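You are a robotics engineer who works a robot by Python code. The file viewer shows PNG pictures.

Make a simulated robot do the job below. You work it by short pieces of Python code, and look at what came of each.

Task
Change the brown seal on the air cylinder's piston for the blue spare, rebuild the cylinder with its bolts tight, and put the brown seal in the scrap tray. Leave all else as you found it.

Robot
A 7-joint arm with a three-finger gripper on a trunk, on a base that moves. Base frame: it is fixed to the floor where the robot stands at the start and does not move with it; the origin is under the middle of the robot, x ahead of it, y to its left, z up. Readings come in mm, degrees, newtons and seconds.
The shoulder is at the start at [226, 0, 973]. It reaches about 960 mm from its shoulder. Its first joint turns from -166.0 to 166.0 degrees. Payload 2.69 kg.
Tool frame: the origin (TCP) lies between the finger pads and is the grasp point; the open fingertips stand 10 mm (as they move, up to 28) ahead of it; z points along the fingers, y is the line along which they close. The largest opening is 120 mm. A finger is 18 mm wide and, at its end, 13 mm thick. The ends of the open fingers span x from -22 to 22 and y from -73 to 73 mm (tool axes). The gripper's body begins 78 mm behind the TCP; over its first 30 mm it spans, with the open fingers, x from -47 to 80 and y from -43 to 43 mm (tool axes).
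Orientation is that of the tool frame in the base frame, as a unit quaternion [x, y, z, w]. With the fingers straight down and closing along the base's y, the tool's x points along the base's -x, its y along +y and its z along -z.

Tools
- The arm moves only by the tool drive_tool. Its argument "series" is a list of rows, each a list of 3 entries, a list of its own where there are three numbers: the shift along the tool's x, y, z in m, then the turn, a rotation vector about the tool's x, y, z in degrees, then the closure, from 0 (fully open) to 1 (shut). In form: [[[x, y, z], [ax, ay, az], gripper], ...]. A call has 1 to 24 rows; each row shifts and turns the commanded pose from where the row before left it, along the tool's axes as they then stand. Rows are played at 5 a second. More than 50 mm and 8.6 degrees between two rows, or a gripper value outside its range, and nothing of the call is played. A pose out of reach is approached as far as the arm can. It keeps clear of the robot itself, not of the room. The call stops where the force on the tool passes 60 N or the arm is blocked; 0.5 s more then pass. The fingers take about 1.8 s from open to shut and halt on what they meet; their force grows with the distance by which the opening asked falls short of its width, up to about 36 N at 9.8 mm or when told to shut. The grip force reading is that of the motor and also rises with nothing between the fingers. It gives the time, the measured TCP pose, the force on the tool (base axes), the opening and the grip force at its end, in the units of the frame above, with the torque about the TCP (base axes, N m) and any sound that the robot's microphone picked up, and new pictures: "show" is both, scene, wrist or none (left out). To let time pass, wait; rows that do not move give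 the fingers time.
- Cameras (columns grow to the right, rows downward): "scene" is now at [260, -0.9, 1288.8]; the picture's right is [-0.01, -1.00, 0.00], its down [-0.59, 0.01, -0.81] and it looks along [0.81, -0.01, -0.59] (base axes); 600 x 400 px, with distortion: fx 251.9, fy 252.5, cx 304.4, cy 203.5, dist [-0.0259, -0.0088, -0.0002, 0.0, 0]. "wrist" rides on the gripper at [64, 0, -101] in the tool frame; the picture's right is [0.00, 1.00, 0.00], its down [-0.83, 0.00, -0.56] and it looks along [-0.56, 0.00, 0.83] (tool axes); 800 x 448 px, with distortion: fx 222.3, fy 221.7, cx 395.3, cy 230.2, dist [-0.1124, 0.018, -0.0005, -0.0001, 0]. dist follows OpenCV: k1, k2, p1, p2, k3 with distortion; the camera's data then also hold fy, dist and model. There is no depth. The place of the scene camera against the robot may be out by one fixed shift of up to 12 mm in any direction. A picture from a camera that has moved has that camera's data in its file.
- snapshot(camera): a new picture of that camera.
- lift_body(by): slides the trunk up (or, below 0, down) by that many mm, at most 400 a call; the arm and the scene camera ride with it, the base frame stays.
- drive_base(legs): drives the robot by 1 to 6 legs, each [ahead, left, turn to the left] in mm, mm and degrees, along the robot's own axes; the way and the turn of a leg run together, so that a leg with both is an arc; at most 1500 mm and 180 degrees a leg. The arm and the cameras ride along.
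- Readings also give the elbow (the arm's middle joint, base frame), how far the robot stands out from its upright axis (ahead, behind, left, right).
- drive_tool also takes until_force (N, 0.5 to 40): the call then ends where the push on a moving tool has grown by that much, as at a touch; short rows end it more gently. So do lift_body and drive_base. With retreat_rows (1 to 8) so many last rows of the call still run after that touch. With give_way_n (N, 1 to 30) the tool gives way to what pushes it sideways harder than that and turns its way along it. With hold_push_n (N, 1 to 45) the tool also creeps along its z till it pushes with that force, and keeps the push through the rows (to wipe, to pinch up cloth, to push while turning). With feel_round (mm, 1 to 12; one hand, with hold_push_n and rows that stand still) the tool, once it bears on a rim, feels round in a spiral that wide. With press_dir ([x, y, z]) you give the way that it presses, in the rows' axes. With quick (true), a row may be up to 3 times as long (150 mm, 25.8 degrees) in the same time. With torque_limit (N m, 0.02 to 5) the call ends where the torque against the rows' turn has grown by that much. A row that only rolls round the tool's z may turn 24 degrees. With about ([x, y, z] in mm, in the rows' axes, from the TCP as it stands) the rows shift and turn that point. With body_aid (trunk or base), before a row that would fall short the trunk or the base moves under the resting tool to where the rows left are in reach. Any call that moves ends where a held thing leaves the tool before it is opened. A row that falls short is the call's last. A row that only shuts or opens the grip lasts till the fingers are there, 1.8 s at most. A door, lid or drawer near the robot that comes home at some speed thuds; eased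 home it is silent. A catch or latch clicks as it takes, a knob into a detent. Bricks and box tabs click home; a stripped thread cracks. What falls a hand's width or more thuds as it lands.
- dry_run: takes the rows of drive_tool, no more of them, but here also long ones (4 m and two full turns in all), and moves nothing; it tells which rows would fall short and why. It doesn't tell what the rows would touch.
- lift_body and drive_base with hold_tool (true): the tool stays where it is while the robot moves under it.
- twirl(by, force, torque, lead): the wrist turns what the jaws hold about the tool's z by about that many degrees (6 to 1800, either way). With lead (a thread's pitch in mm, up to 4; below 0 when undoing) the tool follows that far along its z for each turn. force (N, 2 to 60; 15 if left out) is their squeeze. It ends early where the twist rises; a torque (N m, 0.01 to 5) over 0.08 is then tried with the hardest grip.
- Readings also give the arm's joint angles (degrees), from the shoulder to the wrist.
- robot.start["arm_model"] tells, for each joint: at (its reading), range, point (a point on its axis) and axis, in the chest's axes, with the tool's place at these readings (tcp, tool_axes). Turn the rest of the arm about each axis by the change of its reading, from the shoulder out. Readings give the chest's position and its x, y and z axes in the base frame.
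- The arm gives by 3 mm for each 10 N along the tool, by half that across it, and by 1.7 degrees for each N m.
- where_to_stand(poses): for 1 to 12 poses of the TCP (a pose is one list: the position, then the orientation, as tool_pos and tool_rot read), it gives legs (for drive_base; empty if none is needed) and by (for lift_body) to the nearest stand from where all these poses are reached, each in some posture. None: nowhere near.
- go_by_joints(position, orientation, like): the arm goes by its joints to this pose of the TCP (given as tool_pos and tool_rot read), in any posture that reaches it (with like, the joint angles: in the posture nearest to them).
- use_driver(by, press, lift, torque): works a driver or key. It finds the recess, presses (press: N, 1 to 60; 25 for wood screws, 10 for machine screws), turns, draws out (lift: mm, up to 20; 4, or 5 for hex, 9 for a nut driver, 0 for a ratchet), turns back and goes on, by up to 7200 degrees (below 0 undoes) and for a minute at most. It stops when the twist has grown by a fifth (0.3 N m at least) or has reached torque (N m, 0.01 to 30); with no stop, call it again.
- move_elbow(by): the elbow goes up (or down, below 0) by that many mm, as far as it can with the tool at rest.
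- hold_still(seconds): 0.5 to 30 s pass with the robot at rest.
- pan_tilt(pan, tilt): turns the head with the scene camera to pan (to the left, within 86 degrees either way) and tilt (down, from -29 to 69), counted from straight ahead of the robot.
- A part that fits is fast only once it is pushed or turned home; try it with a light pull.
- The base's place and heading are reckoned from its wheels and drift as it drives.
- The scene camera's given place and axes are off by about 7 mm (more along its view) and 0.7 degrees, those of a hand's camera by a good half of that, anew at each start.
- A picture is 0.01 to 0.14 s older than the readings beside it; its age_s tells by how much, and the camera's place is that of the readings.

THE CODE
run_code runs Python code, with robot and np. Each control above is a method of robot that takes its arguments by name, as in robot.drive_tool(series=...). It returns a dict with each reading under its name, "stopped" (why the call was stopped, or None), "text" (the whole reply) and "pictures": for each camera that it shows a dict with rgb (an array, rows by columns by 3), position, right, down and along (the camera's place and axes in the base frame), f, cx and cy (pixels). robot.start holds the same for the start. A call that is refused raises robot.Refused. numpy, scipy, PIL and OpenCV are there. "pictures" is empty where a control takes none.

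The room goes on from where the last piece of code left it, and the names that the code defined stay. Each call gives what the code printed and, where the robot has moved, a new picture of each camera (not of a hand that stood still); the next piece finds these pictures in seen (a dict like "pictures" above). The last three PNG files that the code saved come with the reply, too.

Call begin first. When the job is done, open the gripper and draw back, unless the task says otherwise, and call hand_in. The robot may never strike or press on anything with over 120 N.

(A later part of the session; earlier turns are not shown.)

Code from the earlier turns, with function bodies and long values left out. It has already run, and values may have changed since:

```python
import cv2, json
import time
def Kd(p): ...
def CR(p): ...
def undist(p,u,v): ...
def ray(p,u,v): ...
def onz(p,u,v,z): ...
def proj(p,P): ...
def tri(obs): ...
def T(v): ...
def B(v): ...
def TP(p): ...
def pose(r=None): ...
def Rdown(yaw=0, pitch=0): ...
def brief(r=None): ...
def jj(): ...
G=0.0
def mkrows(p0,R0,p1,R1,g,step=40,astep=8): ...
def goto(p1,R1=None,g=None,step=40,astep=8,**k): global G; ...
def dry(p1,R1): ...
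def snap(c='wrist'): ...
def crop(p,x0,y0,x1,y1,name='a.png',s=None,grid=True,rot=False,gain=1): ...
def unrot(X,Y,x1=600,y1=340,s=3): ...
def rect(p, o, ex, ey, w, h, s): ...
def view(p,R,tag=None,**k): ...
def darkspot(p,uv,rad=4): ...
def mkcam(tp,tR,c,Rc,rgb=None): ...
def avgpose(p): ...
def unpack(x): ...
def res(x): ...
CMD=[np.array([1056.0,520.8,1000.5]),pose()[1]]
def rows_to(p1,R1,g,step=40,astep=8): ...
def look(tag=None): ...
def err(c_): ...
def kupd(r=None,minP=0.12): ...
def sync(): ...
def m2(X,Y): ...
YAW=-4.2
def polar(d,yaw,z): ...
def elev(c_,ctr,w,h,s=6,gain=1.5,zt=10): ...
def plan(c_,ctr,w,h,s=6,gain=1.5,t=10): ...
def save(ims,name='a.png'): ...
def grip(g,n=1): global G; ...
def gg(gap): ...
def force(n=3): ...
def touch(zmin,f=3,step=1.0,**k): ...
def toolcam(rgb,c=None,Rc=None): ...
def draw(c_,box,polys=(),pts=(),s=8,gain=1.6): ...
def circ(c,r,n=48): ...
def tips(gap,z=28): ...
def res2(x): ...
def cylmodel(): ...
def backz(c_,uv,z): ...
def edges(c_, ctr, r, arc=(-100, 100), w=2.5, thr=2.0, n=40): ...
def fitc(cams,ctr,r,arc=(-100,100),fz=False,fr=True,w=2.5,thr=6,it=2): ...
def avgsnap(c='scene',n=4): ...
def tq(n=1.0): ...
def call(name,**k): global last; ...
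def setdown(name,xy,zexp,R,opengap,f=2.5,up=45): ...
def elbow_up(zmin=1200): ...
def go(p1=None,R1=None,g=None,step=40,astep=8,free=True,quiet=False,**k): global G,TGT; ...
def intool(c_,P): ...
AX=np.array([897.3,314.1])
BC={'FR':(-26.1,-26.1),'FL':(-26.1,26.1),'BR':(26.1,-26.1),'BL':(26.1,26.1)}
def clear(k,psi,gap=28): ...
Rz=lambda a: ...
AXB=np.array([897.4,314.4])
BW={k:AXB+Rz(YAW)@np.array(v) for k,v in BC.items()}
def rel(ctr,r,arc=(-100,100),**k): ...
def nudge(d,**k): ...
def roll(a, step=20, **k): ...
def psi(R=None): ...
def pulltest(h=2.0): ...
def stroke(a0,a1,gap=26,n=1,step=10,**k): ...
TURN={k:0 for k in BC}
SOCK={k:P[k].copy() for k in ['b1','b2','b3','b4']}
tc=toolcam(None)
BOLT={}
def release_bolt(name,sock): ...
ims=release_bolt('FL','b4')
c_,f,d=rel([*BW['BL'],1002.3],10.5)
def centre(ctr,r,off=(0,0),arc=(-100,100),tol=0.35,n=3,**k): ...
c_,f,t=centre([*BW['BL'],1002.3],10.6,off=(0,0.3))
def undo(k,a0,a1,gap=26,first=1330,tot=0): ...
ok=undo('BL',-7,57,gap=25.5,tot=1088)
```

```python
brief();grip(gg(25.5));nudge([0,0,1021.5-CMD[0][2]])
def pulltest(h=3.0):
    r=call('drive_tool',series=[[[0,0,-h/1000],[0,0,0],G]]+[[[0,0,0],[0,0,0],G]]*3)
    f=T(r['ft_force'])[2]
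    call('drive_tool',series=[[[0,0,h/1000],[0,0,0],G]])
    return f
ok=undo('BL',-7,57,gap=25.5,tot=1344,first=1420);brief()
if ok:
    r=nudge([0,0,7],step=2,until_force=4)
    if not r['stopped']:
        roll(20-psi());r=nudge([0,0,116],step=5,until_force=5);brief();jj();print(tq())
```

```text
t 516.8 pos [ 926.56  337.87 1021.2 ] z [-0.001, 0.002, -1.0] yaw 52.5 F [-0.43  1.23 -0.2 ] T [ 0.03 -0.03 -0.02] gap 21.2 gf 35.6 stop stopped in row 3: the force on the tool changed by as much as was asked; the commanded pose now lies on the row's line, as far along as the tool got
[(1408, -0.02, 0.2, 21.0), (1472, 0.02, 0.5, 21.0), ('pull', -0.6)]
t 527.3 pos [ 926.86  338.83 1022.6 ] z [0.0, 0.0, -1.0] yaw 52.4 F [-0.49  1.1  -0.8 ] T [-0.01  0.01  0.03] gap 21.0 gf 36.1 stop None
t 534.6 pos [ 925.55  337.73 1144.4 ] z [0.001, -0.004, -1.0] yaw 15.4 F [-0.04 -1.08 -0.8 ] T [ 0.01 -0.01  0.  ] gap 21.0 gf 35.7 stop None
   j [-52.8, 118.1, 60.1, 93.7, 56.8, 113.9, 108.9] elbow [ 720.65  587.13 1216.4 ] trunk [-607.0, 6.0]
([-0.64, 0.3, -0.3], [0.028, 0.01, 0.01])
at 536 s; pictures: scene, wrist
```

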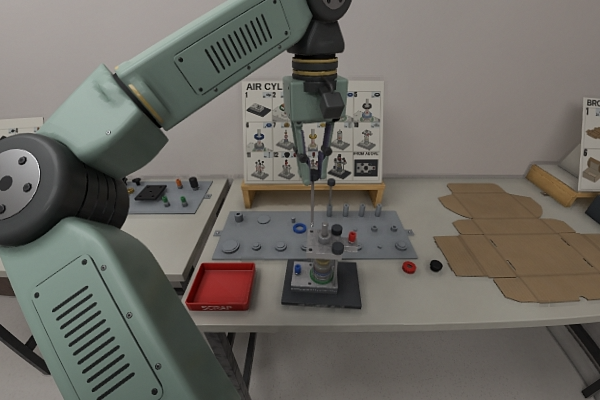

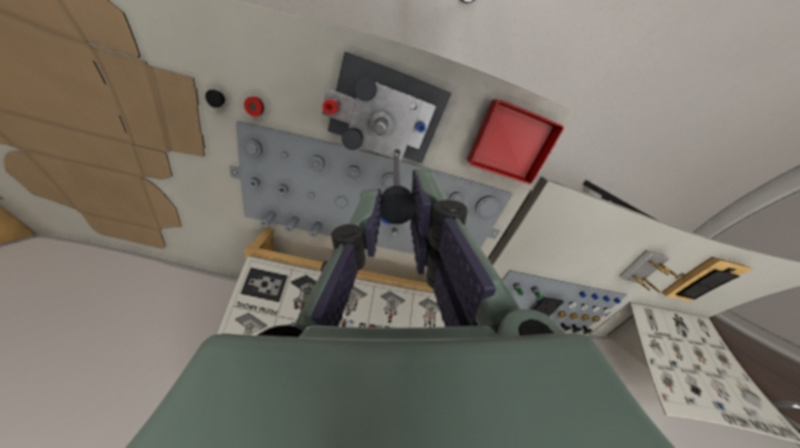

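```python
def shank_u(c_,v0=164,v1=180):
    g=c_['rgb'].astype(float)[v0:v1,386:408].mean(0).sum(1);bg=np.linspace(g[:4].mean(),g[-4:].mean(),len(g));w=np.abs(g-bg);w=np.maximum(w-0.3*w.max(),0)
    return 386+(w*np.arange(len(g))).sum()/w.sum()
def to_socket(name,sock,tipx=0.5):
    S_=SOCK[sock]
    go([1080,S_[1],1075],Rdown(0));go([S_[0],S_[1],1056]);jj()
    ims=[]
    for i in range(2):
        c_=look();uv=proj(c_,S_)[0];g=cv2.GaussianBlur(c_['rgb'].astype(np.float32).mean(2),(0,0),0.8)
        u0,v0=int(uv[0]),int(uv[1]);w=g[v0-4:v0+4,u0-5:u0+6];ww=np.maximum(w.min()+0.45*(np.median(w)-w.min())-w,0)
        yy,xx=np.mgrid[v0-4:v0+4,u0-5:u0+6];d=np.array([(ww*xx).sum(),(ww*yy).sum()])/ww.sum()
        hole=intool(c_,onz(c_,d[0],d[1]+0.3,893));su=shank_u(c_);tipy=onz(tc,su,172,75)[1]*0.3+onz(tc,su-0.3,156,140)[1]*0.7
        e=hole[:2]-[tipx,tipy];print('hole',hole,'shank u',round(su,2),'tipy',round(tipy,2))
        ims.append(draw(c_,(375,135,420,195),pts=[onz(c_,*d,893)],s=8,gain=1.7))
        if np.linalg.norm(e)>4: print('far');save(ims);return False
        if np.linalg.norm(e)>0.3: nudge((CMD[1]@np.r_[e,0])[:2])
    r=nudge([0,0,1040-CMD[0][2]],step=4,until_force=2.5)
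    r=nudge([0,0,985-CMD[0][2]],step=2,until_force=3.5);brief()
    if pose()[0][2]>1000: print('not in');ims.append(draw(look(),(375,135,420,195),s=8,gain=1.7));save(ims);return False
    ims+=release_bolt(name,sock)[1:];save(ims);return True
go([990,350,1140]);ok=to_socket('BL','b3')
```

```text
j [-10.1, 111.1, 83.8, 41.1, 80.3, 109.8, 146.5] elbow [ 844.77  383.7  1162.7 ] trunk [-607.0, 6.0]
hole [ -0.6    0.71 161.86] shank u 396.04 tipy -0.27
hole [ -0.31  -0.73 162.38] shank u 396.03 tipy -0.28
STOP stopped in row 24: the force on the tool changed by as much as was asked; the commanded pose now lies on the r
t 547.5 pos [1146.9   226.43  995.5 ] z [0.002, 0.002, -1.0] yaw -0.3 F [0.12 0.57 0.1 ] T [ 0.07 -0.01 -0.02] gap 21.0 gf 35.7 stop stopped in row 24: the force on the tool changed by as much as was asked; the commanded pose now lies on the row's line, as far along as the tool got
at 552 s; pictures: scene, wrist, a.png
```

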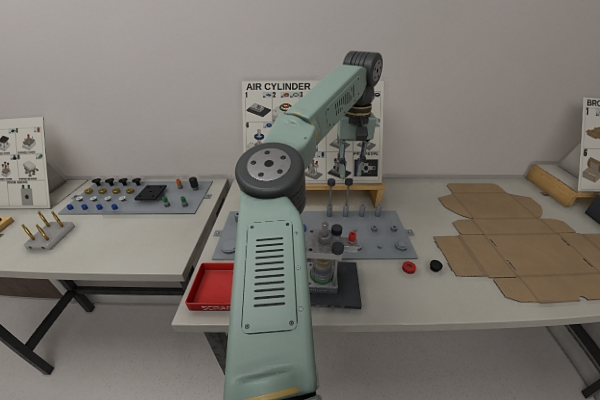

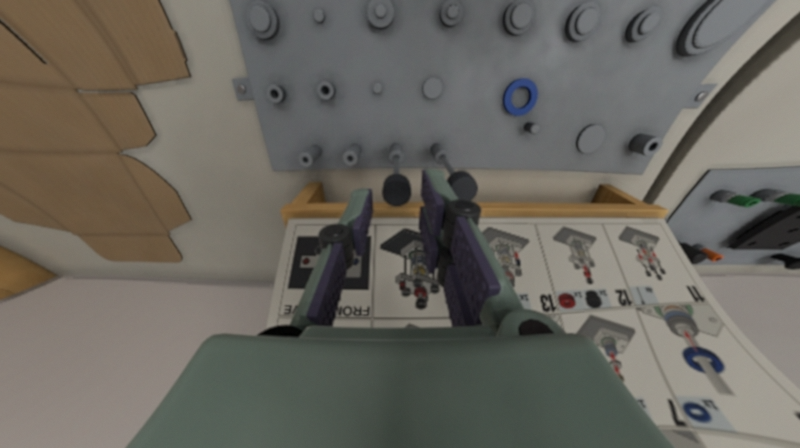

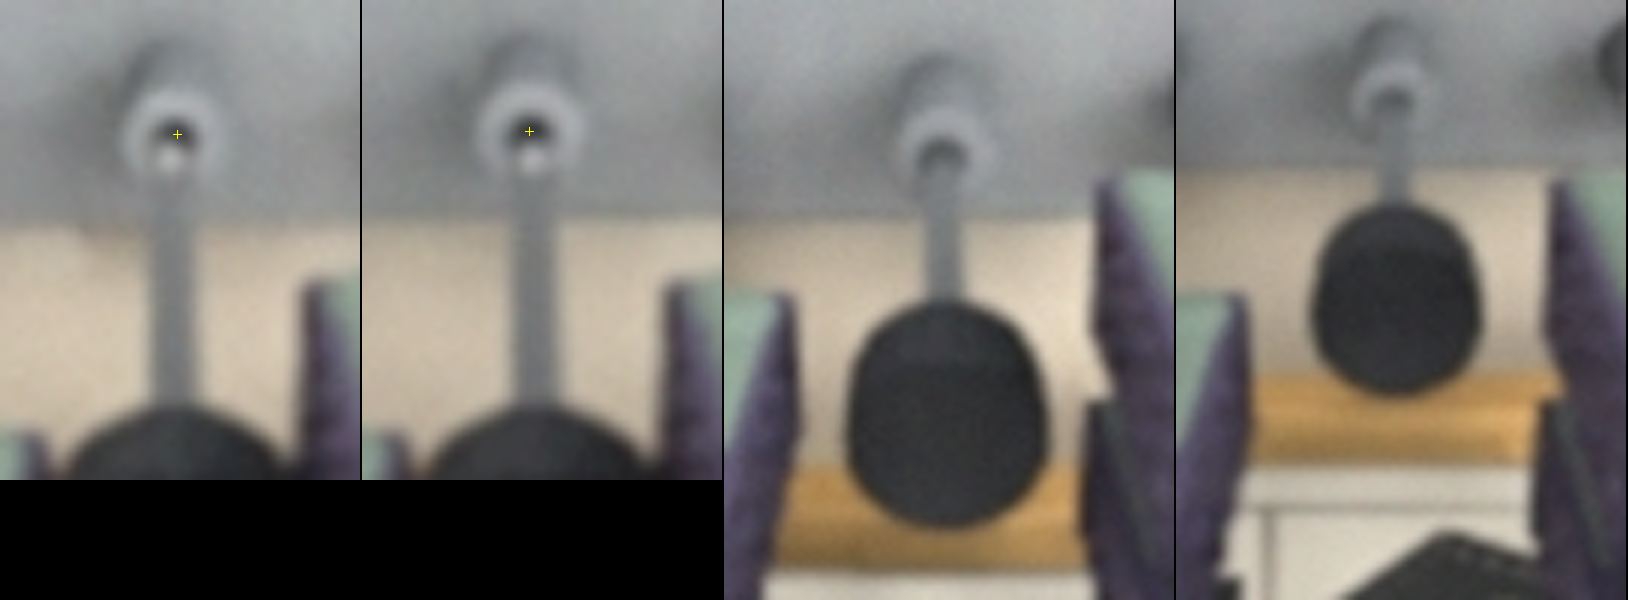

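```python
t0=time.time()
go([1080,226,1080]);go([*BW['FR'],1085],Rdown(YAW+85),g=gg(26));go([*BW['FR'],1045]);jj()
c_,f,t=centre([*BW['FR'],1002.3],10.6,off=(0,0.3),arc=(-70,70),n=2)
r=nudge([0,0,1021.5-CMD[0][2]],step=4,until_force=3)
c_,f,t=centre([*BW['FR'],1002.3],10.6,off=(0,0.3),arc=(-70,70))
print([(p_,round(clear('FR',p_,25),1)) for p_ in range(55,110,5)])
grip(gg(25));ims=[]
for a_ in [66,102]:
    roll(a_-psi(),step=5);print(tq(0.5));ims.append(draw(look(),(310,110,490,270),s=4.5,gain=1.7))
save(ims);print(time.time()-t0)
```

```text
   j [-56.0, 114.7, 63.6, 115.4, 55.6, 100.6, 30.7] elbow [ 712.9   605.71 1194.5 ] trunk [-607.0, 6.0]
  centre (array([ 869.34,  289.19, 1002.3 ]), 11.13, 0.14, 40) tool [ 1.24 -0.92 42.82]
  centre (array([ 869.31,  289.54, 1002.3 ]), 10.87, 0.15, 40) tool [ 0.15  0.25 42.57]
  centre (array([ 869.67,  290.45, 1002.3 ]), 10.86, 0.08, 40) tool [-0.3   0.27 19.58]
[(55, np.float64(2.4)), (60, np.float64(1.8)), (65, np.float64(1.9)), (70, np.float64(2.7)), (75, np.float64(4.2)), (80, np.float64(6.0)), (85, np.float64(8.1)), (90, np.float64(6.1)), (95, np.float64(4.0)), (100, np.float64(2.1)), (105, np.float64(0.5))]
([-0.46, -0.8, -0.6], [-0.018, -0.038, 0.01])
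([0.72, 0.36, -0.4], [0.003, 0.022, 0.01])
11.456157445907593
at 566 s; pictures: scene, wrist, a.png
```

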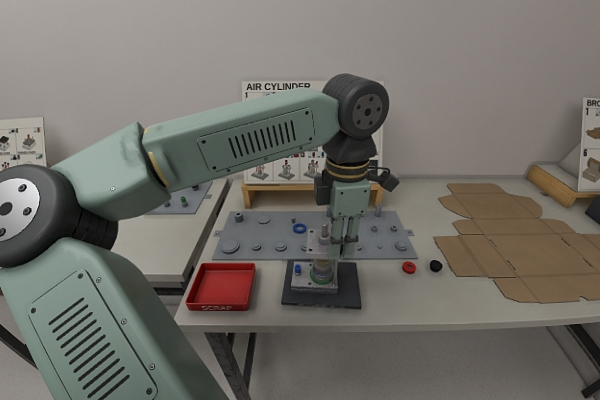

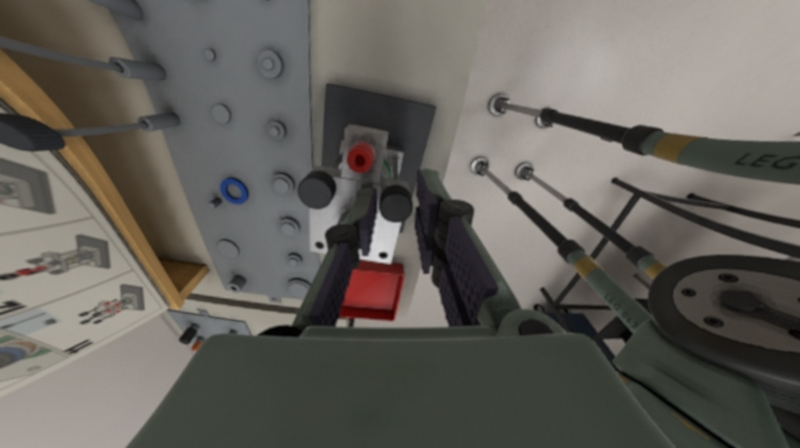

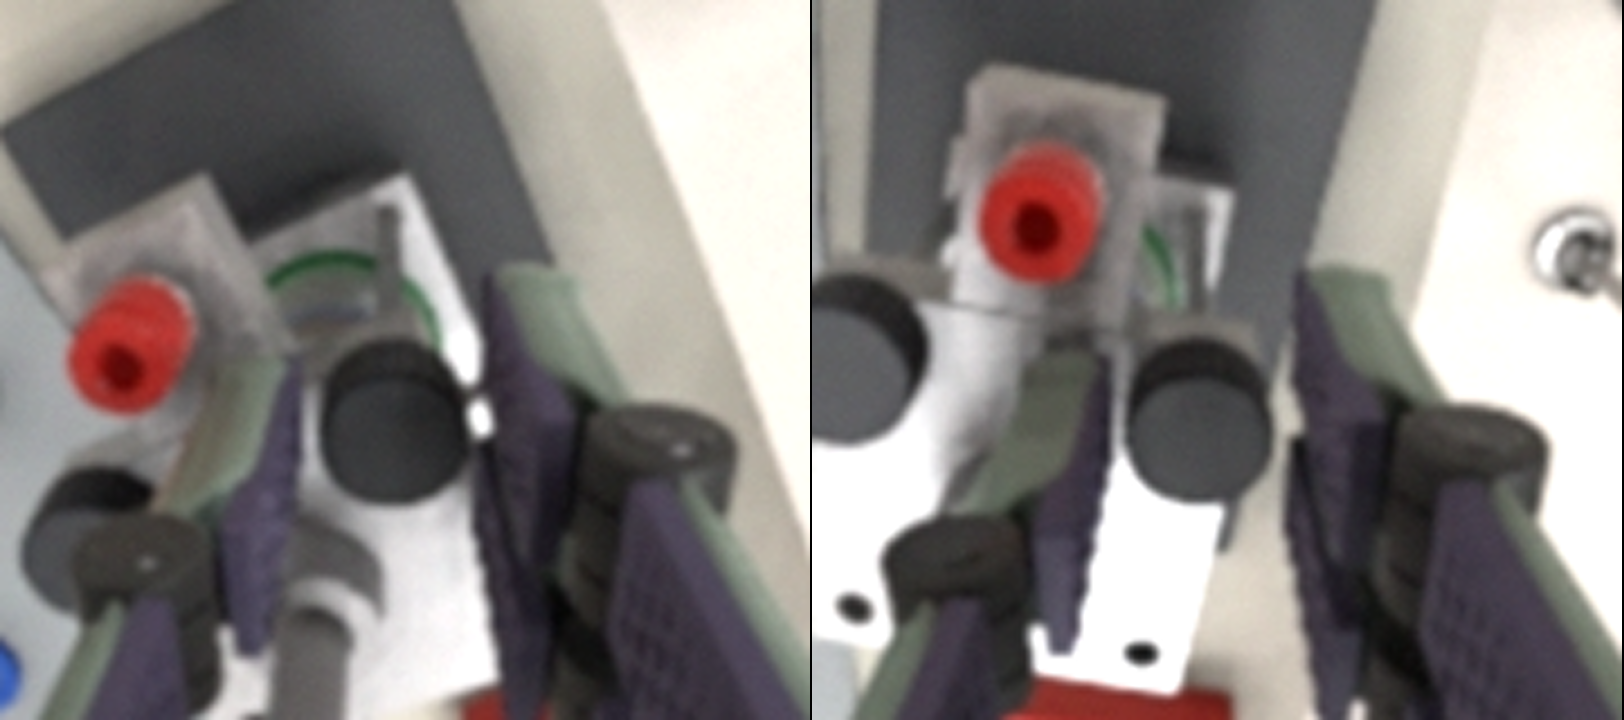

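```python
t0=time.time()
ok=undo('FR',66,102,gap=25.5,first=1430);brief();print(time.time()-t0)
if ok:
    r=nudge([0,0,7],step=2,until_force=4)
    if not r['stopped']:
        roll(86-psi());r=nudge([0,0,116],step=5,until_force=5);brief();jj();print(tq())
```

```text
[(36, [-0.07, -0.06, -0.07], 0.8, 21.2), (72, -0.04, 0.1, 21.1), (108, -0.05, 0.8, 21.4), (144, -0.02, 2.5, 20.6), (180, -0.01, 0.8, 20.9), (216, -0.04, 1.4, 21.1), (252, -0.01, 0.2, 21.0), (288, -0.05, 0.7, 21.2), (324, -0.04, 0.8, 21.0), (360, -0.02, 3.4, 20.7), (396, -0.04, 2.8, 21.1), (432, 0.0, 0.4, 21.2), (468, 0.03, 0.5, 21.2), (504, 0.0, 1.2, 20.8), (540, -0.02, 0.3, 20.8), (576, -0.03, 0.8, 21.2), (612, -0.01, 0.1, 21.4), (648, -0.01, 2.9, 21.3), (684, -0.03, 0.6, 21.0), (720, 0.0, 1.4, 20.6), (756, -0.04, 0.9, 21.1), (792, -0.01, 1.1, 21.3), (828, -0.05, 1.3, 21.1), (864, 0.0, 0.6, 20.9), (900, 0.0, 0.9, 20.9), (936, 0.01, 1.2, 21.0), (972, -0.02, 4.3, 21.3), (1008, -0.03, 1.1, 21.2), (1044, 0.0, 1.0, 20.6), (1080, -0.02, 0.7, 20.7), (1116, -0.01, 1.9, 21.0), (1152, -0.05, 0.8, 21.3), (1188, -0.01, 2.9, 21.4), (1224, 0.0, 3.2, 21.1), (1260, -0.03, 1.1, 20.4), (1296, -0.04, 2.0, 21.4), (1332, 0.0, 3.8, 21.4), (1368, -0.02, 1.6, 21.5), (1404, 0.0, 0.6, 20.9), (1440, 0.0, 0.8, 20.5), ('pull', 0.2)]
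t 705.5 pos [ 869.76  290.07 1020.9 ] z [0.0, 0.0, -1.0] yaw 97.5 F [0.31 0.32 0.7 ] T [0.02 0.01 0.01] gap 20.5 gf 35.7 stop None
348.979829788208
t 712.4 pos [ 870.07  288.91 1143.6 ] z [-0.003, -0.0, -1.0] yaw 81.8 F [-0.29  0.53 -0.5 ] T [-0.    0.01 -0.02] gap 20.5 gf 35.9 stop None
   j [-52.1, 120.0, 56.1, 102.0, 50.5, 111.6, 31.2] elbow [ 719.98  580.64 1228.3 ] trunk [-607.0, 6.0]
([0.45, -0.37, -0.1], [0.006, 0.013, -0.02])
at 713 s; pictures: scene, wrist
```

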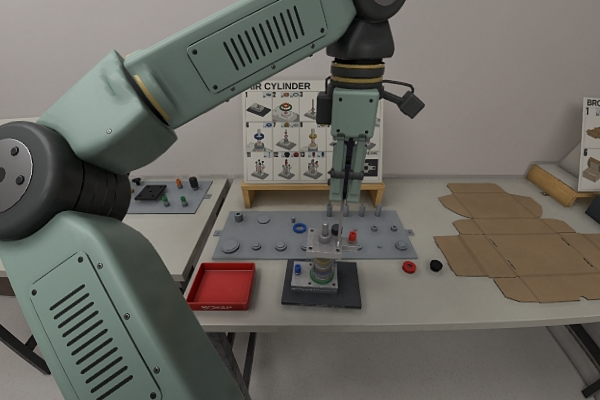

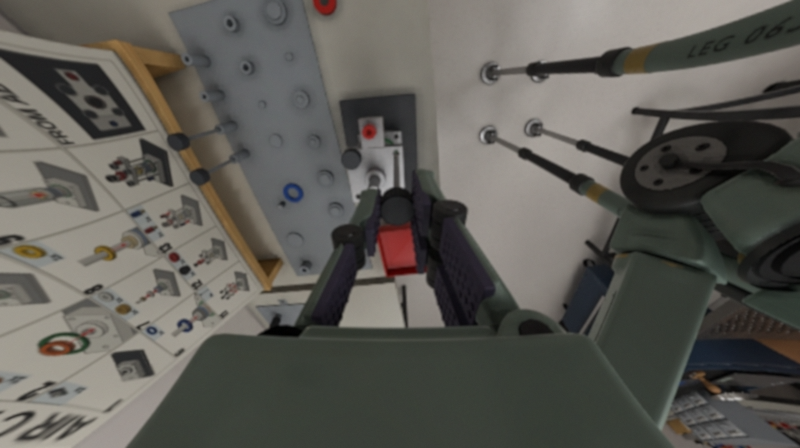

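```python
go([855,270,1145]);go([860,200,1135]);go([960,180,1100],Rdown(0))
ok=to_socket('FR','b2')
print([(p_,round(float(clear('BR',p_,25.5)),1)) for p_ in list(range(-60,-5,5))+list(range(110,165,5))+list(range(250,300,5))])
```

```text
j [-1.2, 110.1, 81.6, 32.2, 85.5, 111.4, 146.8] elbow [ 848.35  330.76 1159.1 ] trunk [-607.0, 6.0]
hole [ -1.26   0.2  162.37] shank u 395.86 tipy -0.45
hole [  0.51  -0.31 162.09] shank u 395.9 tipy -0.42
STOP stopped in row 24: the force on the tool changed by as much as was asked; the commanded pose now lies on the r
t 727.9 pos [1145.06  177.4   996.8 ] z [-0.003, -0.007, -1.0] yaw -0.1 F [ 0.39 -0.81  0.8 ] T [-0.    0.01  0.01] gap 20.5 gf 36.2 stop stopped in row 24: the force on the tool changed by as much as was asked; the commanded pose now lies on the row's line, as far along as the tool got
[(-60, 1.5), (-55, 2.1), (-50, 2.7), (-45, 2.9), (-40, 2.9), (-35, 2.6), (-30, 2.0), (-25, 1.5), (-20, 0.5), (-15, -1.0), (-10, -2.8), (110, -1.2), (115, 0.2), (120, 1.3), (125, 2.1), (130, 2.7), (135, 2.9), (140, 2.9), (145, 2.6), (150, 2.0), (155, 1.1), (160, -0.1), (250, -0.9), (255, 0.3), (260, 2.0), (265, 3.9), (270, 6.1), (275, 8.1), (280, 6.0), (285, 4.1), (290, 2.6), (295, 1.7)]
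at 732 s; pictures: scene, wrist, a.png
```

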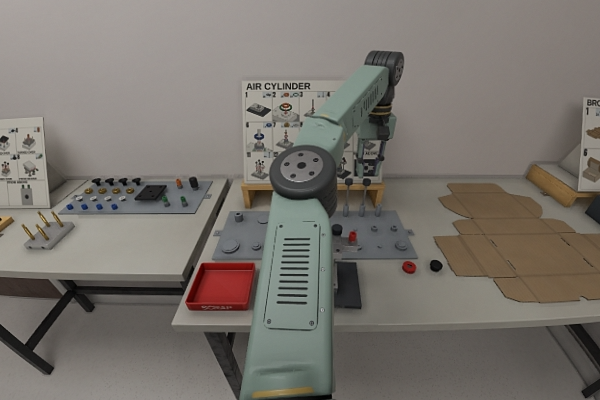

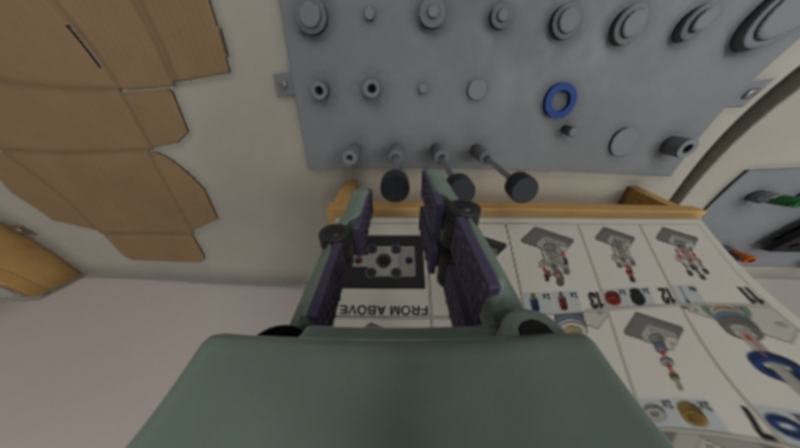

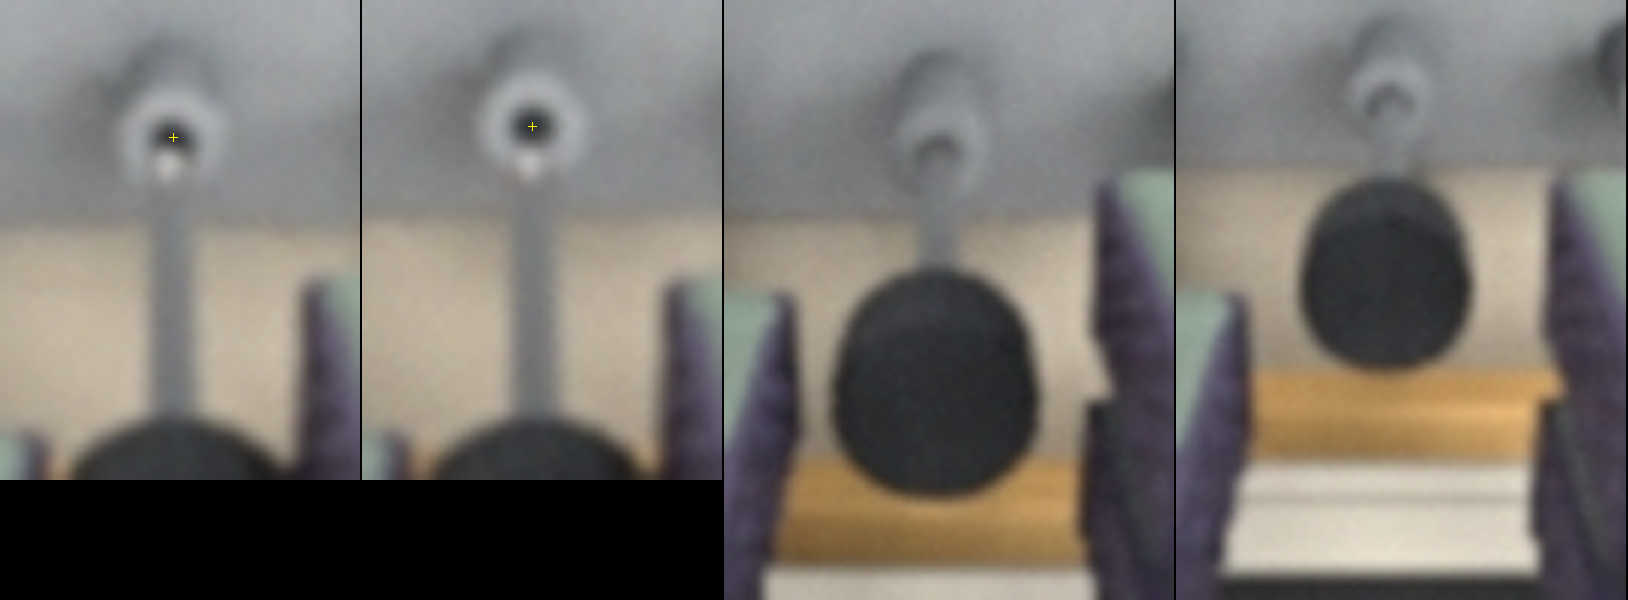

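```python
go([1080,176,1080]);go([*BW['BR'],1085],Rdown(YAW+70),g=gg(25.5));go([*BW['BR'],1085],Rdown(YAW+137));go([*BW['BR'],1045]);jj()
c_,f,t=centre([*BW['BR'],1002.3],10.6,off=(0,0.3),arc=(-70,70),n=2)
r=nudge([0,0,1021.5-CMD[0][2]],step=3,until_force=3);brief()
c_,f,t=centre([*BW['BR'],1002.3],10.6,off=(0,0.3),arc=(-70,70))
ims=[]
for a_ in [119,155]:
    roll(a_-psi(),step=5);print(tq(0.5));ims.append(draw(look(),(310,110,490,270),s=4.5,gain=1.7))
save(ims)
```

```text
j [-50.5, 114.5, 68.7, 106.3, 59.6, 101.6, -16.5] elbow [ 739.89  588.22 1190.9 ] trunk [-606.0, 7.0]
  centre (array([ 920.94,  287.08, 1002.3 ]), 10.42, 0.07, 40) tool [ 0.99  0.38 42.1 ]
  centre (array([ 921.08,  287.56, 1002.3 ]), 10.37, 0.07, 40) tool [-0.68  0.42 42.5 ]
t 742.2 pos [ 921.67  286.39 1021.5 ] z [-0.004, -0.001, -1.0] yaw 132.9 F [ 0.01 -0.32  0.3 ] T [0.02 0.01 0.02] gap 25.5 gf 0.0 stop None
  centre (array([ 921.22,  287.06, 1002.3 ]), 10.28, 0.06, 39) tool [ 0.12 -0.07 19.49]
  centre (array([ 921.21,  287.06, 1002.3 ]), 10.3, 0.09, 38) tool [ 0.1  -0.06 19.54]
  centre (array([ 921.15,  287.12, 1002.3 ]), 10.25, 0.06, 38) tool [ 0.   -0.02 19.54]
([-0.19, 0.25, 1.0], [-0.012, -0.026, 0.01])
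([-0.73, -0.05, 0.6], [-0.022, 0.003, -0.01])
at 749 s; pictures: scene, wrist, a.png
```

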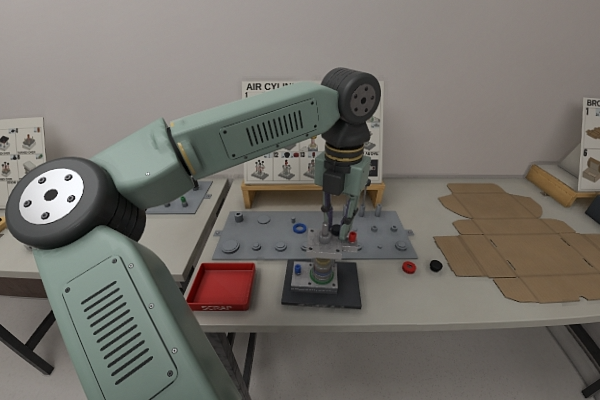

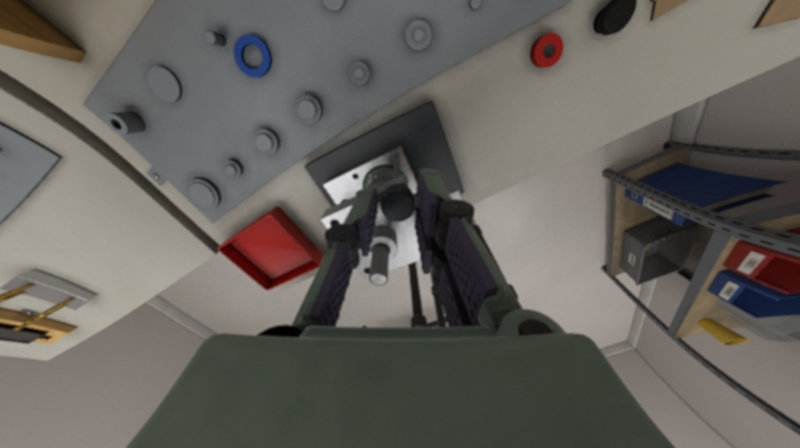

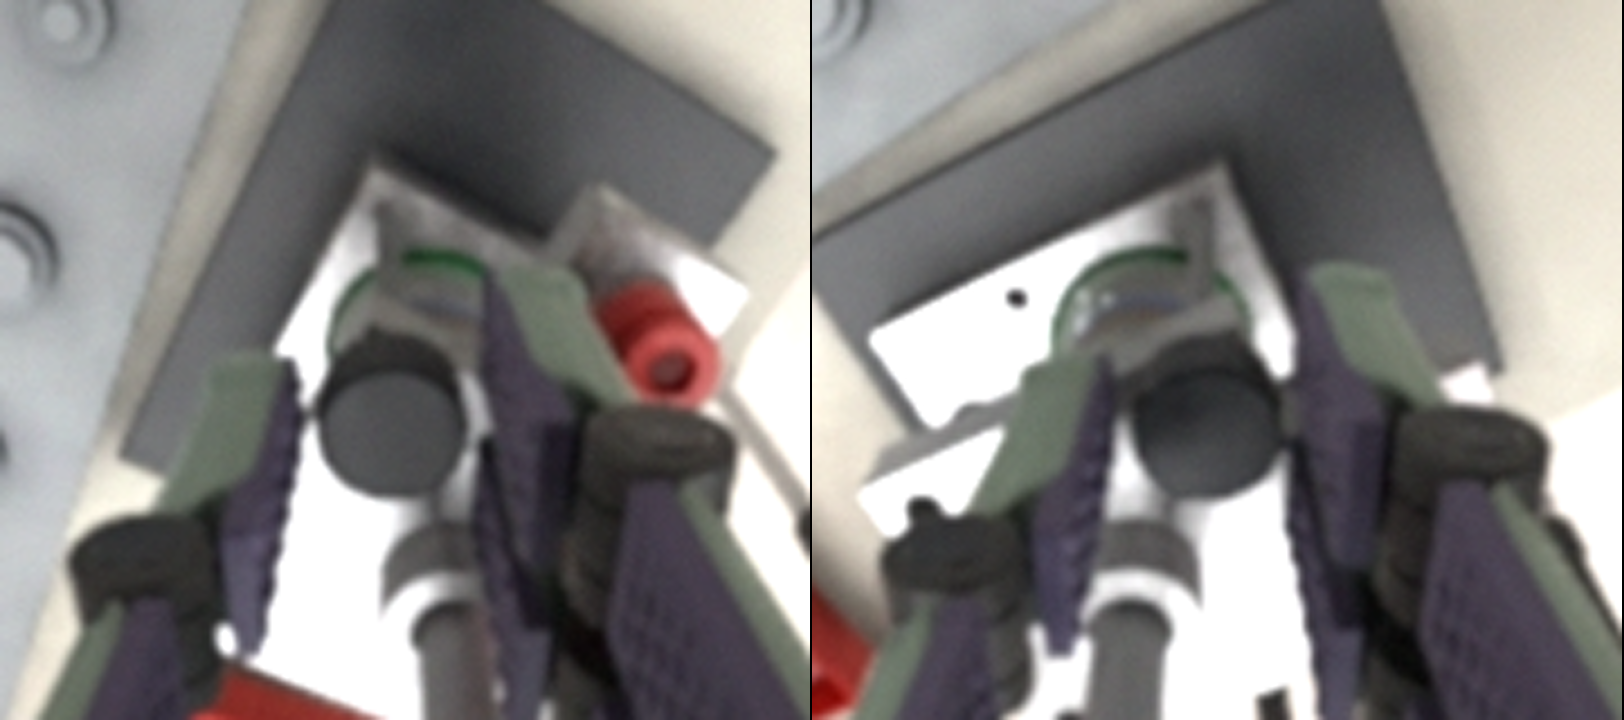

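```python
import io,contextlib
def quietly(fn,*a,**k):
    b=io.StringIO()
    with contextlib.redirect_stdout(b): out=fn(*a,**k)
    s_=b.getvalue();print(s_ if len(s_)<500 else s_[:200]+' ... '+s_[-300:]);return out
ok=quietly(undo,'BR',120,155,gap=25.5,first=1420);brief()
if ok:
    r=nudge([0,0,7],step=2,until_force=4)
    if not r['stopped']:
        roll(137-psi());r=nudge([0,0,116],step=5,until_force=5);brief();jj();print(tq())
```

```text
[(35, [-0.06, -0.06, -0.06], 5.2, 21.2), (70, -0.05, 0.9, 21.3), (105, -0.04, 0.2, 21.1), (140, -0.04, 1.4, 20.9), (175, 0.0, 0.8, 21.1), (210, -0.01, 1.6, 21.0), (245, -0.03, 0.1, 21.1), (280, -0.05, ... 01, 0.9, 20.8), (1155, -0.01, 1.2, 20.7), (1190, 0.0, 0.1, 20.7), (1225, -0.04, 3.7, 21.1), (1260, 0.0, 0.1, 21.1), (1295, 0.0, 3.2, 21.4), (1330, -0.01, 0.1, 20.9), (1365, -0.05, 0.7, 20.3), (1400, -0.04, 1.3, 20.8), (1435, 0.0, 2.6, 21.0), ('pull', -6.6), (1470, -0.01, 0.8, 21.1), ('pull', -0.6)]

t 899.1 pos [ 921.86  286.14 1020.8 ] z [-0.006, -0.001, -1.0] yaw 150.7 F [-0.26  0.44 -0.3 ] T [ 0.   -0.01  0.  ] gap 21.1 gf 35.8 stop None
t 906.2 pos [ 922.44  287.19 1142.7 ] z [-0.006, 0.001, -1.0] yaw 132.8 F [-0.02 -0.85 -0.9 ] T [ 0.02 -0.    0.  ] gap 21.1 gf 35.6 stop None
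   j [-45.9, 119.2, 61.3, 92.9, 56.2, 113.4, -14.6] elbow [ 745.25  556.6  1217.9 ] trunk [-605.0, 8.0]
([0.24, 0.83, -0.1], [0.029, -0.022, 0.01])
at 907 s; pictures: scene, wrist
```

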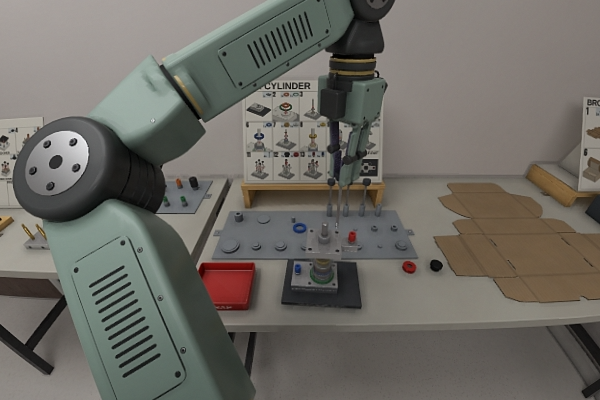

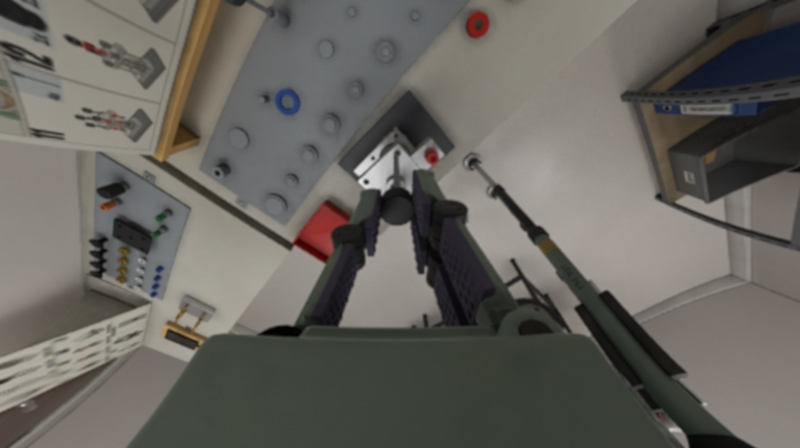

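```python
go([965,270,1140]);go([990,200,1110],Rdown(60));go([1020,130,1080],Rdown(0))
print(robot.dry_run(series=mkrows(CMD[0],CMD[1],np.array([1147,126.5,1058]),Rdown(0),G))['text'])
ok=to_socket('BR','b1')
```

```text
would fall short: row 4 (row 4: the arm is stretched; short by 6.0 mm and 0.0 degrees; no clear posture reaches the last pose from here; it does with the base 100.0 mm ahead and 0.0 to the left; it does with the tool turned by [-5.0, -14.0, 0.0] degrees about the base axes; with body_aid the robot looks for a place from which the rows are in reach)
OFF [-3.85  0.97  1.1 ] [ 0.11  0.02 -0.31]
   j [14.4, 111.1, 86.3, 10.9, 89.5, 111.5, 154.3] elbow [ 826.81  240.6  1159.4 ] trunk [-605.0, 8.0]
hole [ -0.39  -5.14 163.21] shank u 395.35 tipy -0.97
far
at 915 s; pictures: scene, wrist, a.png
```

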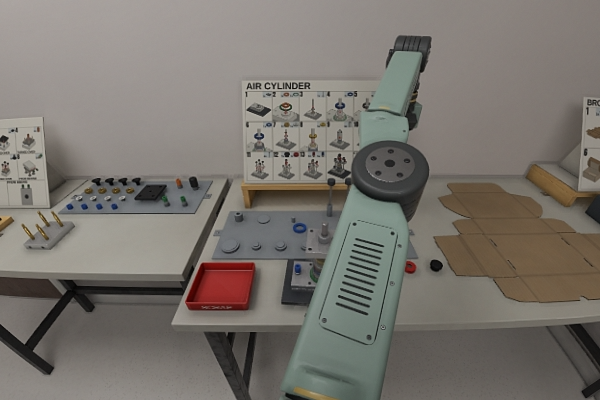

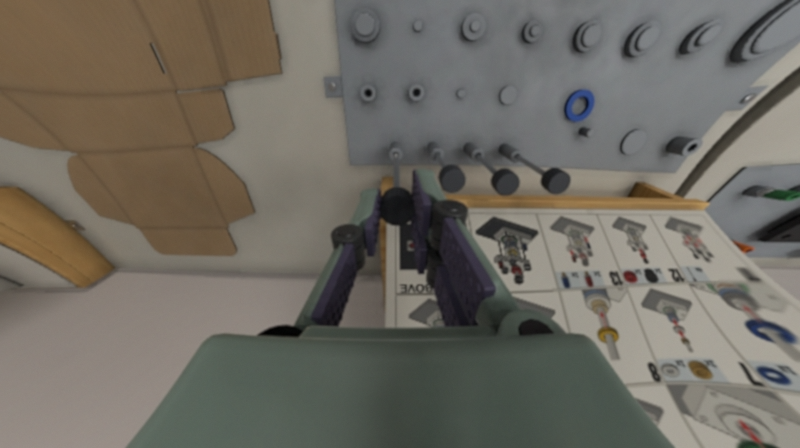

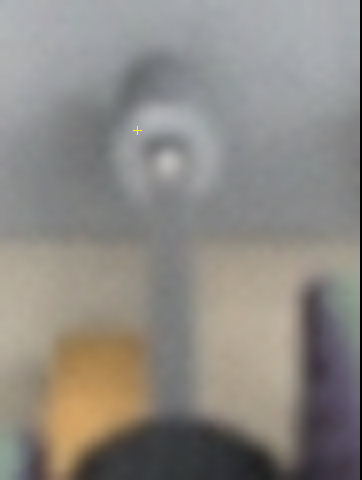

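```python
go([1132,126.5,1050],Rdown(0))
call('lift_body',by=7.5,hold_tool=True);sync();brief()
go([1135,126.5,1044],Rdown(0));go([1138,126.5,1043],Rdown(0));a=look()
go([1145.5,126.5,1042],Rdown(0),step=3,until_force=2.5);b=look();jj();print(err(b))
print(intool(b,SOCK['b1']))
save([draw(q,(375,135,420,195),[circ(SOCK['b1'],8)],s=10,gain=1.7) for q in [a,b]])
```

```text
t 916.6 pos [1133.37  125.95 1048.6 ] z [-0.002, -0.0, -1.0] yaw 0.2 F [-0.64  0.3  -1.3 ] T [ 0.01  0.   -0.03] gap 21.1 gf 36.3 stop None
   j [7.4, 108.9, 83.6, 23.9, 87.9, 109.6, 147.4] elbow [ 841.68  277.69 1151.1 ] trunk [-613.0, 0.0]
(array([-0.21,  0.39, -0.15]), array([-0.08, -0.07, -0.16]))
[ -0.16  -0.08 148.83]
at 920 s; pictures: scene, wrist, a.png
```

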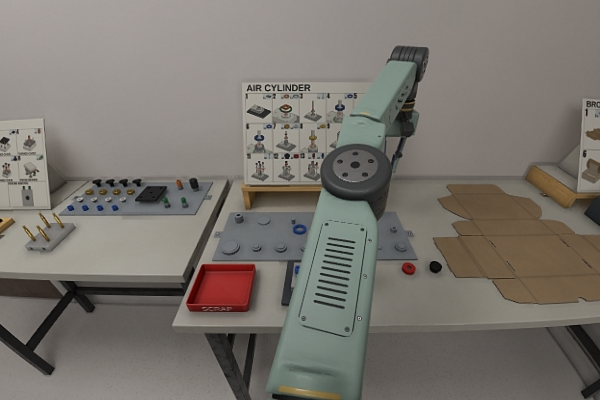

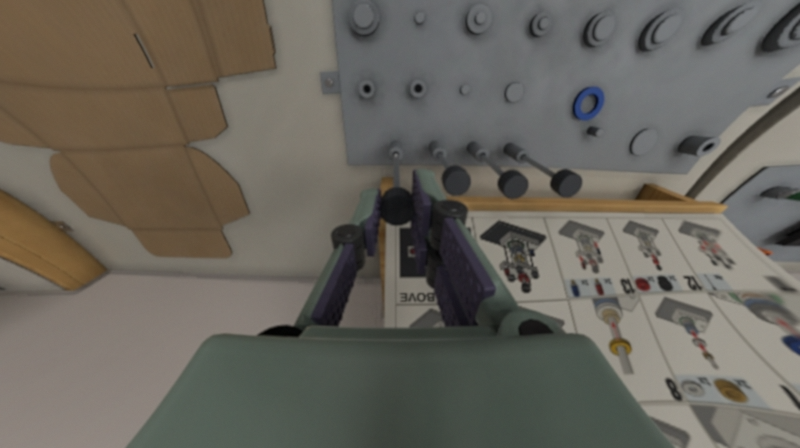

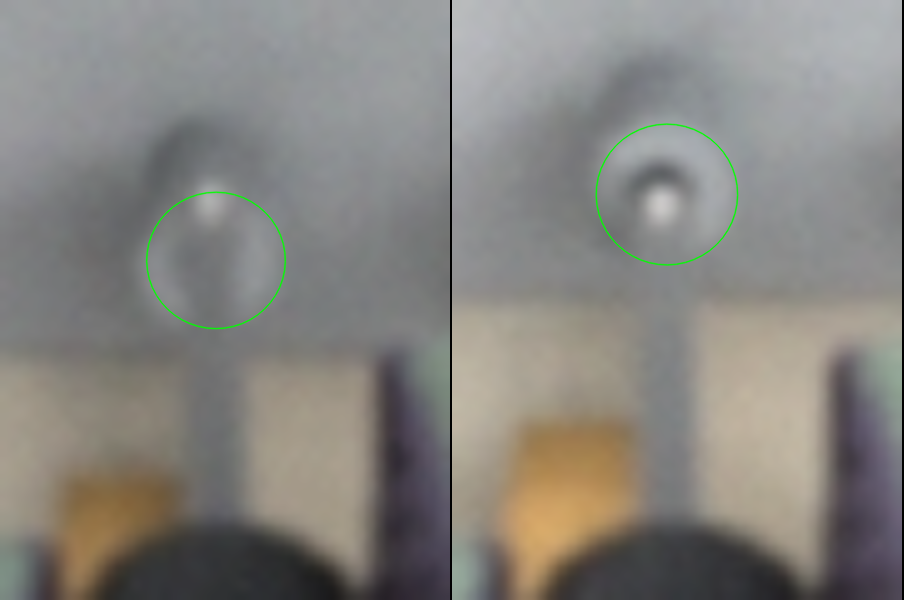

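```python
r=nudge([0,0,985-CMD[0][2]],step=2,until_force=3.5);brief()
if pose()[0][2]<1000:
    ims=release_bolt('BR','b1')
    go([1080,140,1040]);go([1000,250,1085],Rdown(30));go([*AX,1085],Rdown(YAW+90),g=gg(90));a=look()
    go([*AX,1060]);b=look();jj()
    CAPV=[a,b]
    save([plan(q,[AX[0],AX[1]-15,987.6],130,110,6,gain=1.2) for q in [a,b]])
```

```text
STOP stopped in row 24: the force on the tool changed by as much as was asked; the commanded pose now lies on the r
t 925.5 pos [1145.15  126.52  997.  ] z [0.005, -0.003, -1.0] yaw -0.2 F [ 0.79 -0.14 -0.2 ] T [-0.   -0.02  0.  ] gap 21.1 gf 35.6 stop stopped in row 24: the force on the tool changed by as much as was asked; the commanded pose now lies on the row's line, as far along as the tool got
   j [-57.3, 115.7, 65.4, 110.2, 56.9, 101.7, 32.2] elbow [ 708.11  611.76 1202.1 ] trunk [-611.0, 2.0]
at 935 s; pictures: scene, wrist, a.png
```

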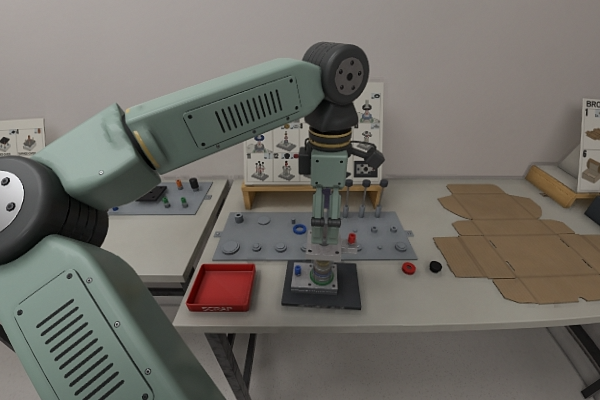

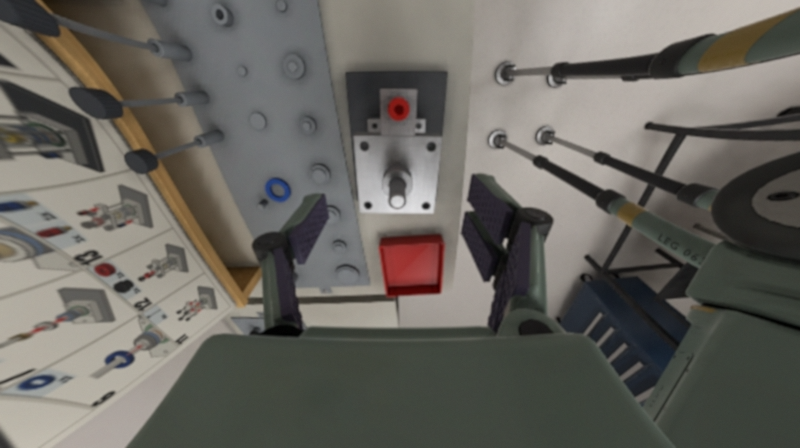

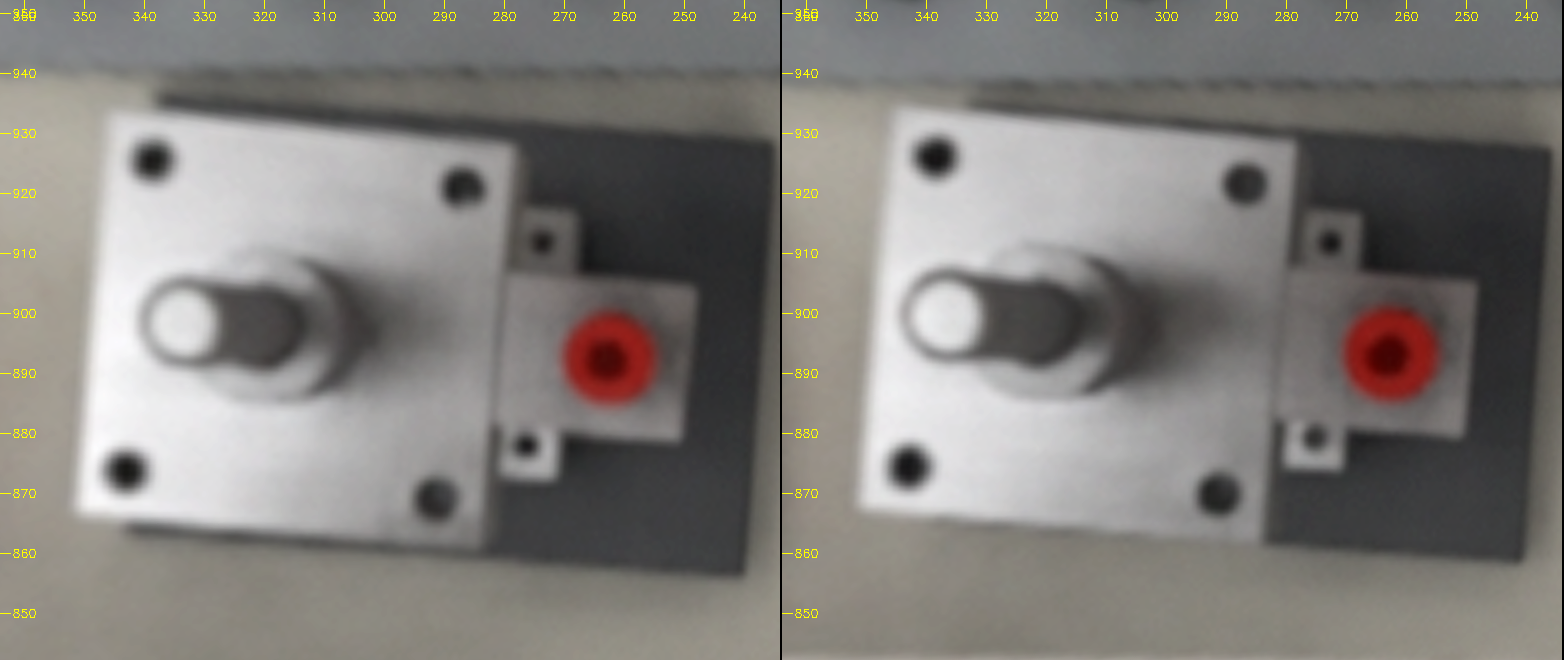

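```python
def capfit(c_,z=987.6,ctr=None,yaw=YAW,r=3.5):
    ctr=AXB if ctr is None else ctr;pts=[];mod=[]
    for k,v in BC.items():
        try: f=fitc(c_,[*(ctr+Rz(yaw)@np.array(v)),z],r,arc=(-180,180),w=2.2,thr=8)
        except Exception as e: continue
        if f[3]>25 and f[2]<0.3 and abs(f[1]-r)<0.8: pts.append(f[0][:2]);mod.append(v)
    pts=np.array(pts);mod=np.array(mod);pc=pts-pts.mean(0);mc=mod-mod.mean(0)
    ang=np.degrees(np.arctan2((mc[:,0]*pc[:,1]-mc[:,1]*pc[:,0]).sum(),(mc*pc).sum()));sc=np.linalg.norm(pc)/np.linalg.norm(mc)
    c0=pts.mean(0)-Rz(ang)@mod.mean(0)
    ty=np.degrees(np.arctan2(-c_['tR'][0,1],c_['tR'][1,1]))
    return dict(c=c0,yaw=round(ang,2),rel=round(ang-ty,2),scale=round(sc,3),n=len(pts),tool=intool(c_,[*c0,z]))
for q in CAPV: print(capfit(q))
grip(gg(80));go([*AXB,1020],Rdown(YAW+90),step=10,until_force=3)
c_=look();f=capfit(c_);print(f)
go([*AXB,1000.5],step=5,until_force=3)
c_=look();f=capfit(c_);print(f)
nudge((CMD[1]@np.r_[f['tool'][:2],0])[:2]);roll(f['rel']+90)
c_=look();f=capfit(c_);print(f)
grip(gg(69));grip(1.0);brief();print(tq());CAP0=look();print(capfit(CAP0));CAPZ=pose()[0][2]
r=nudge([0,0,10],step=1,until_force=15);brief();print(tq())
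save([draw(CAP0,(300,90,500,280),s=4,gain=1.3),draw(avgsnap(),(285,200,360,300),s=7.5,gain=1.7)])
```

```text
{'c': array([897.31, 314.99]), 'yaw': np.float64(-4.92), 'rel': np.float64(-90.64), 'scale': np.float64(0.995), 'n': 4, 'tool': array([-0.09,  1.15, 96.2 ])}
{'c': array([897.99, 314.82]), 'yaw': np.float64(-4.89), 'rel': np.float64(-90.66), 'scale': np.float64(0.992), 'n': 4, 'tool': array([ 0.45,  0.7 , 71.62])}
{'c': array([897.39, 314.62]), 'yaw': np.float64(-4.92), 'rel': np.float64(-90.7), 'scale': np.float64(0.988), 'n': 4, 'tool': array([ 0.19,  0.71, 31.07])}
{'c': array([897.46, 315.25]), 'yaw': np.float64(-4.98), 'rel': np.float64(-90.74), 'scale': np.float64(0.995), 'n': 4, 'tool': array([-0.17,  0.76, 12.97])}
{'c': array([897.39, 314.47]), 'yaw': np.float64(-4.99), 'rel': np.float64(-90.2), 'scale': np.float64(0.987), 'n': 4, 'tool': array([ 0.37, -0.32, 11.99])}
t 943.2 pos [897.11 314.39 999.8 ] z [0.0, 0.0, -1.0] yaw 85.2 F [-0.73 -0.05  0.3 ] T [0.03 0.02 0.  ] gap 67.9 gf 35.8 stop None
([1.17, -0.01, 0.1], [0.049, 0.07, -0.03])
{'c': array([897.24, 314.42]), 'yaw': np.float64(-4.9), 'rel': np.float64(-90.11), 'scale': np.float64(0.987), 'n': 4, 'tool': array([ 0.46, -0.02, 12.09])}
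t 946.9 pos [ 897.48  315.16 1009.4 ] z [0.0, 0.0, -1.0] yaw 85.2 F [-0.16  0.16 -1.5 ] T [ 0.05 -0.01  0.  ] gap 67.9 gf 37.0 stop None
([0.12, 0.26, -2.5], [-0.009, -0.035, -0.04])
at 948 s; pictures: scene, wrist, a.png
```

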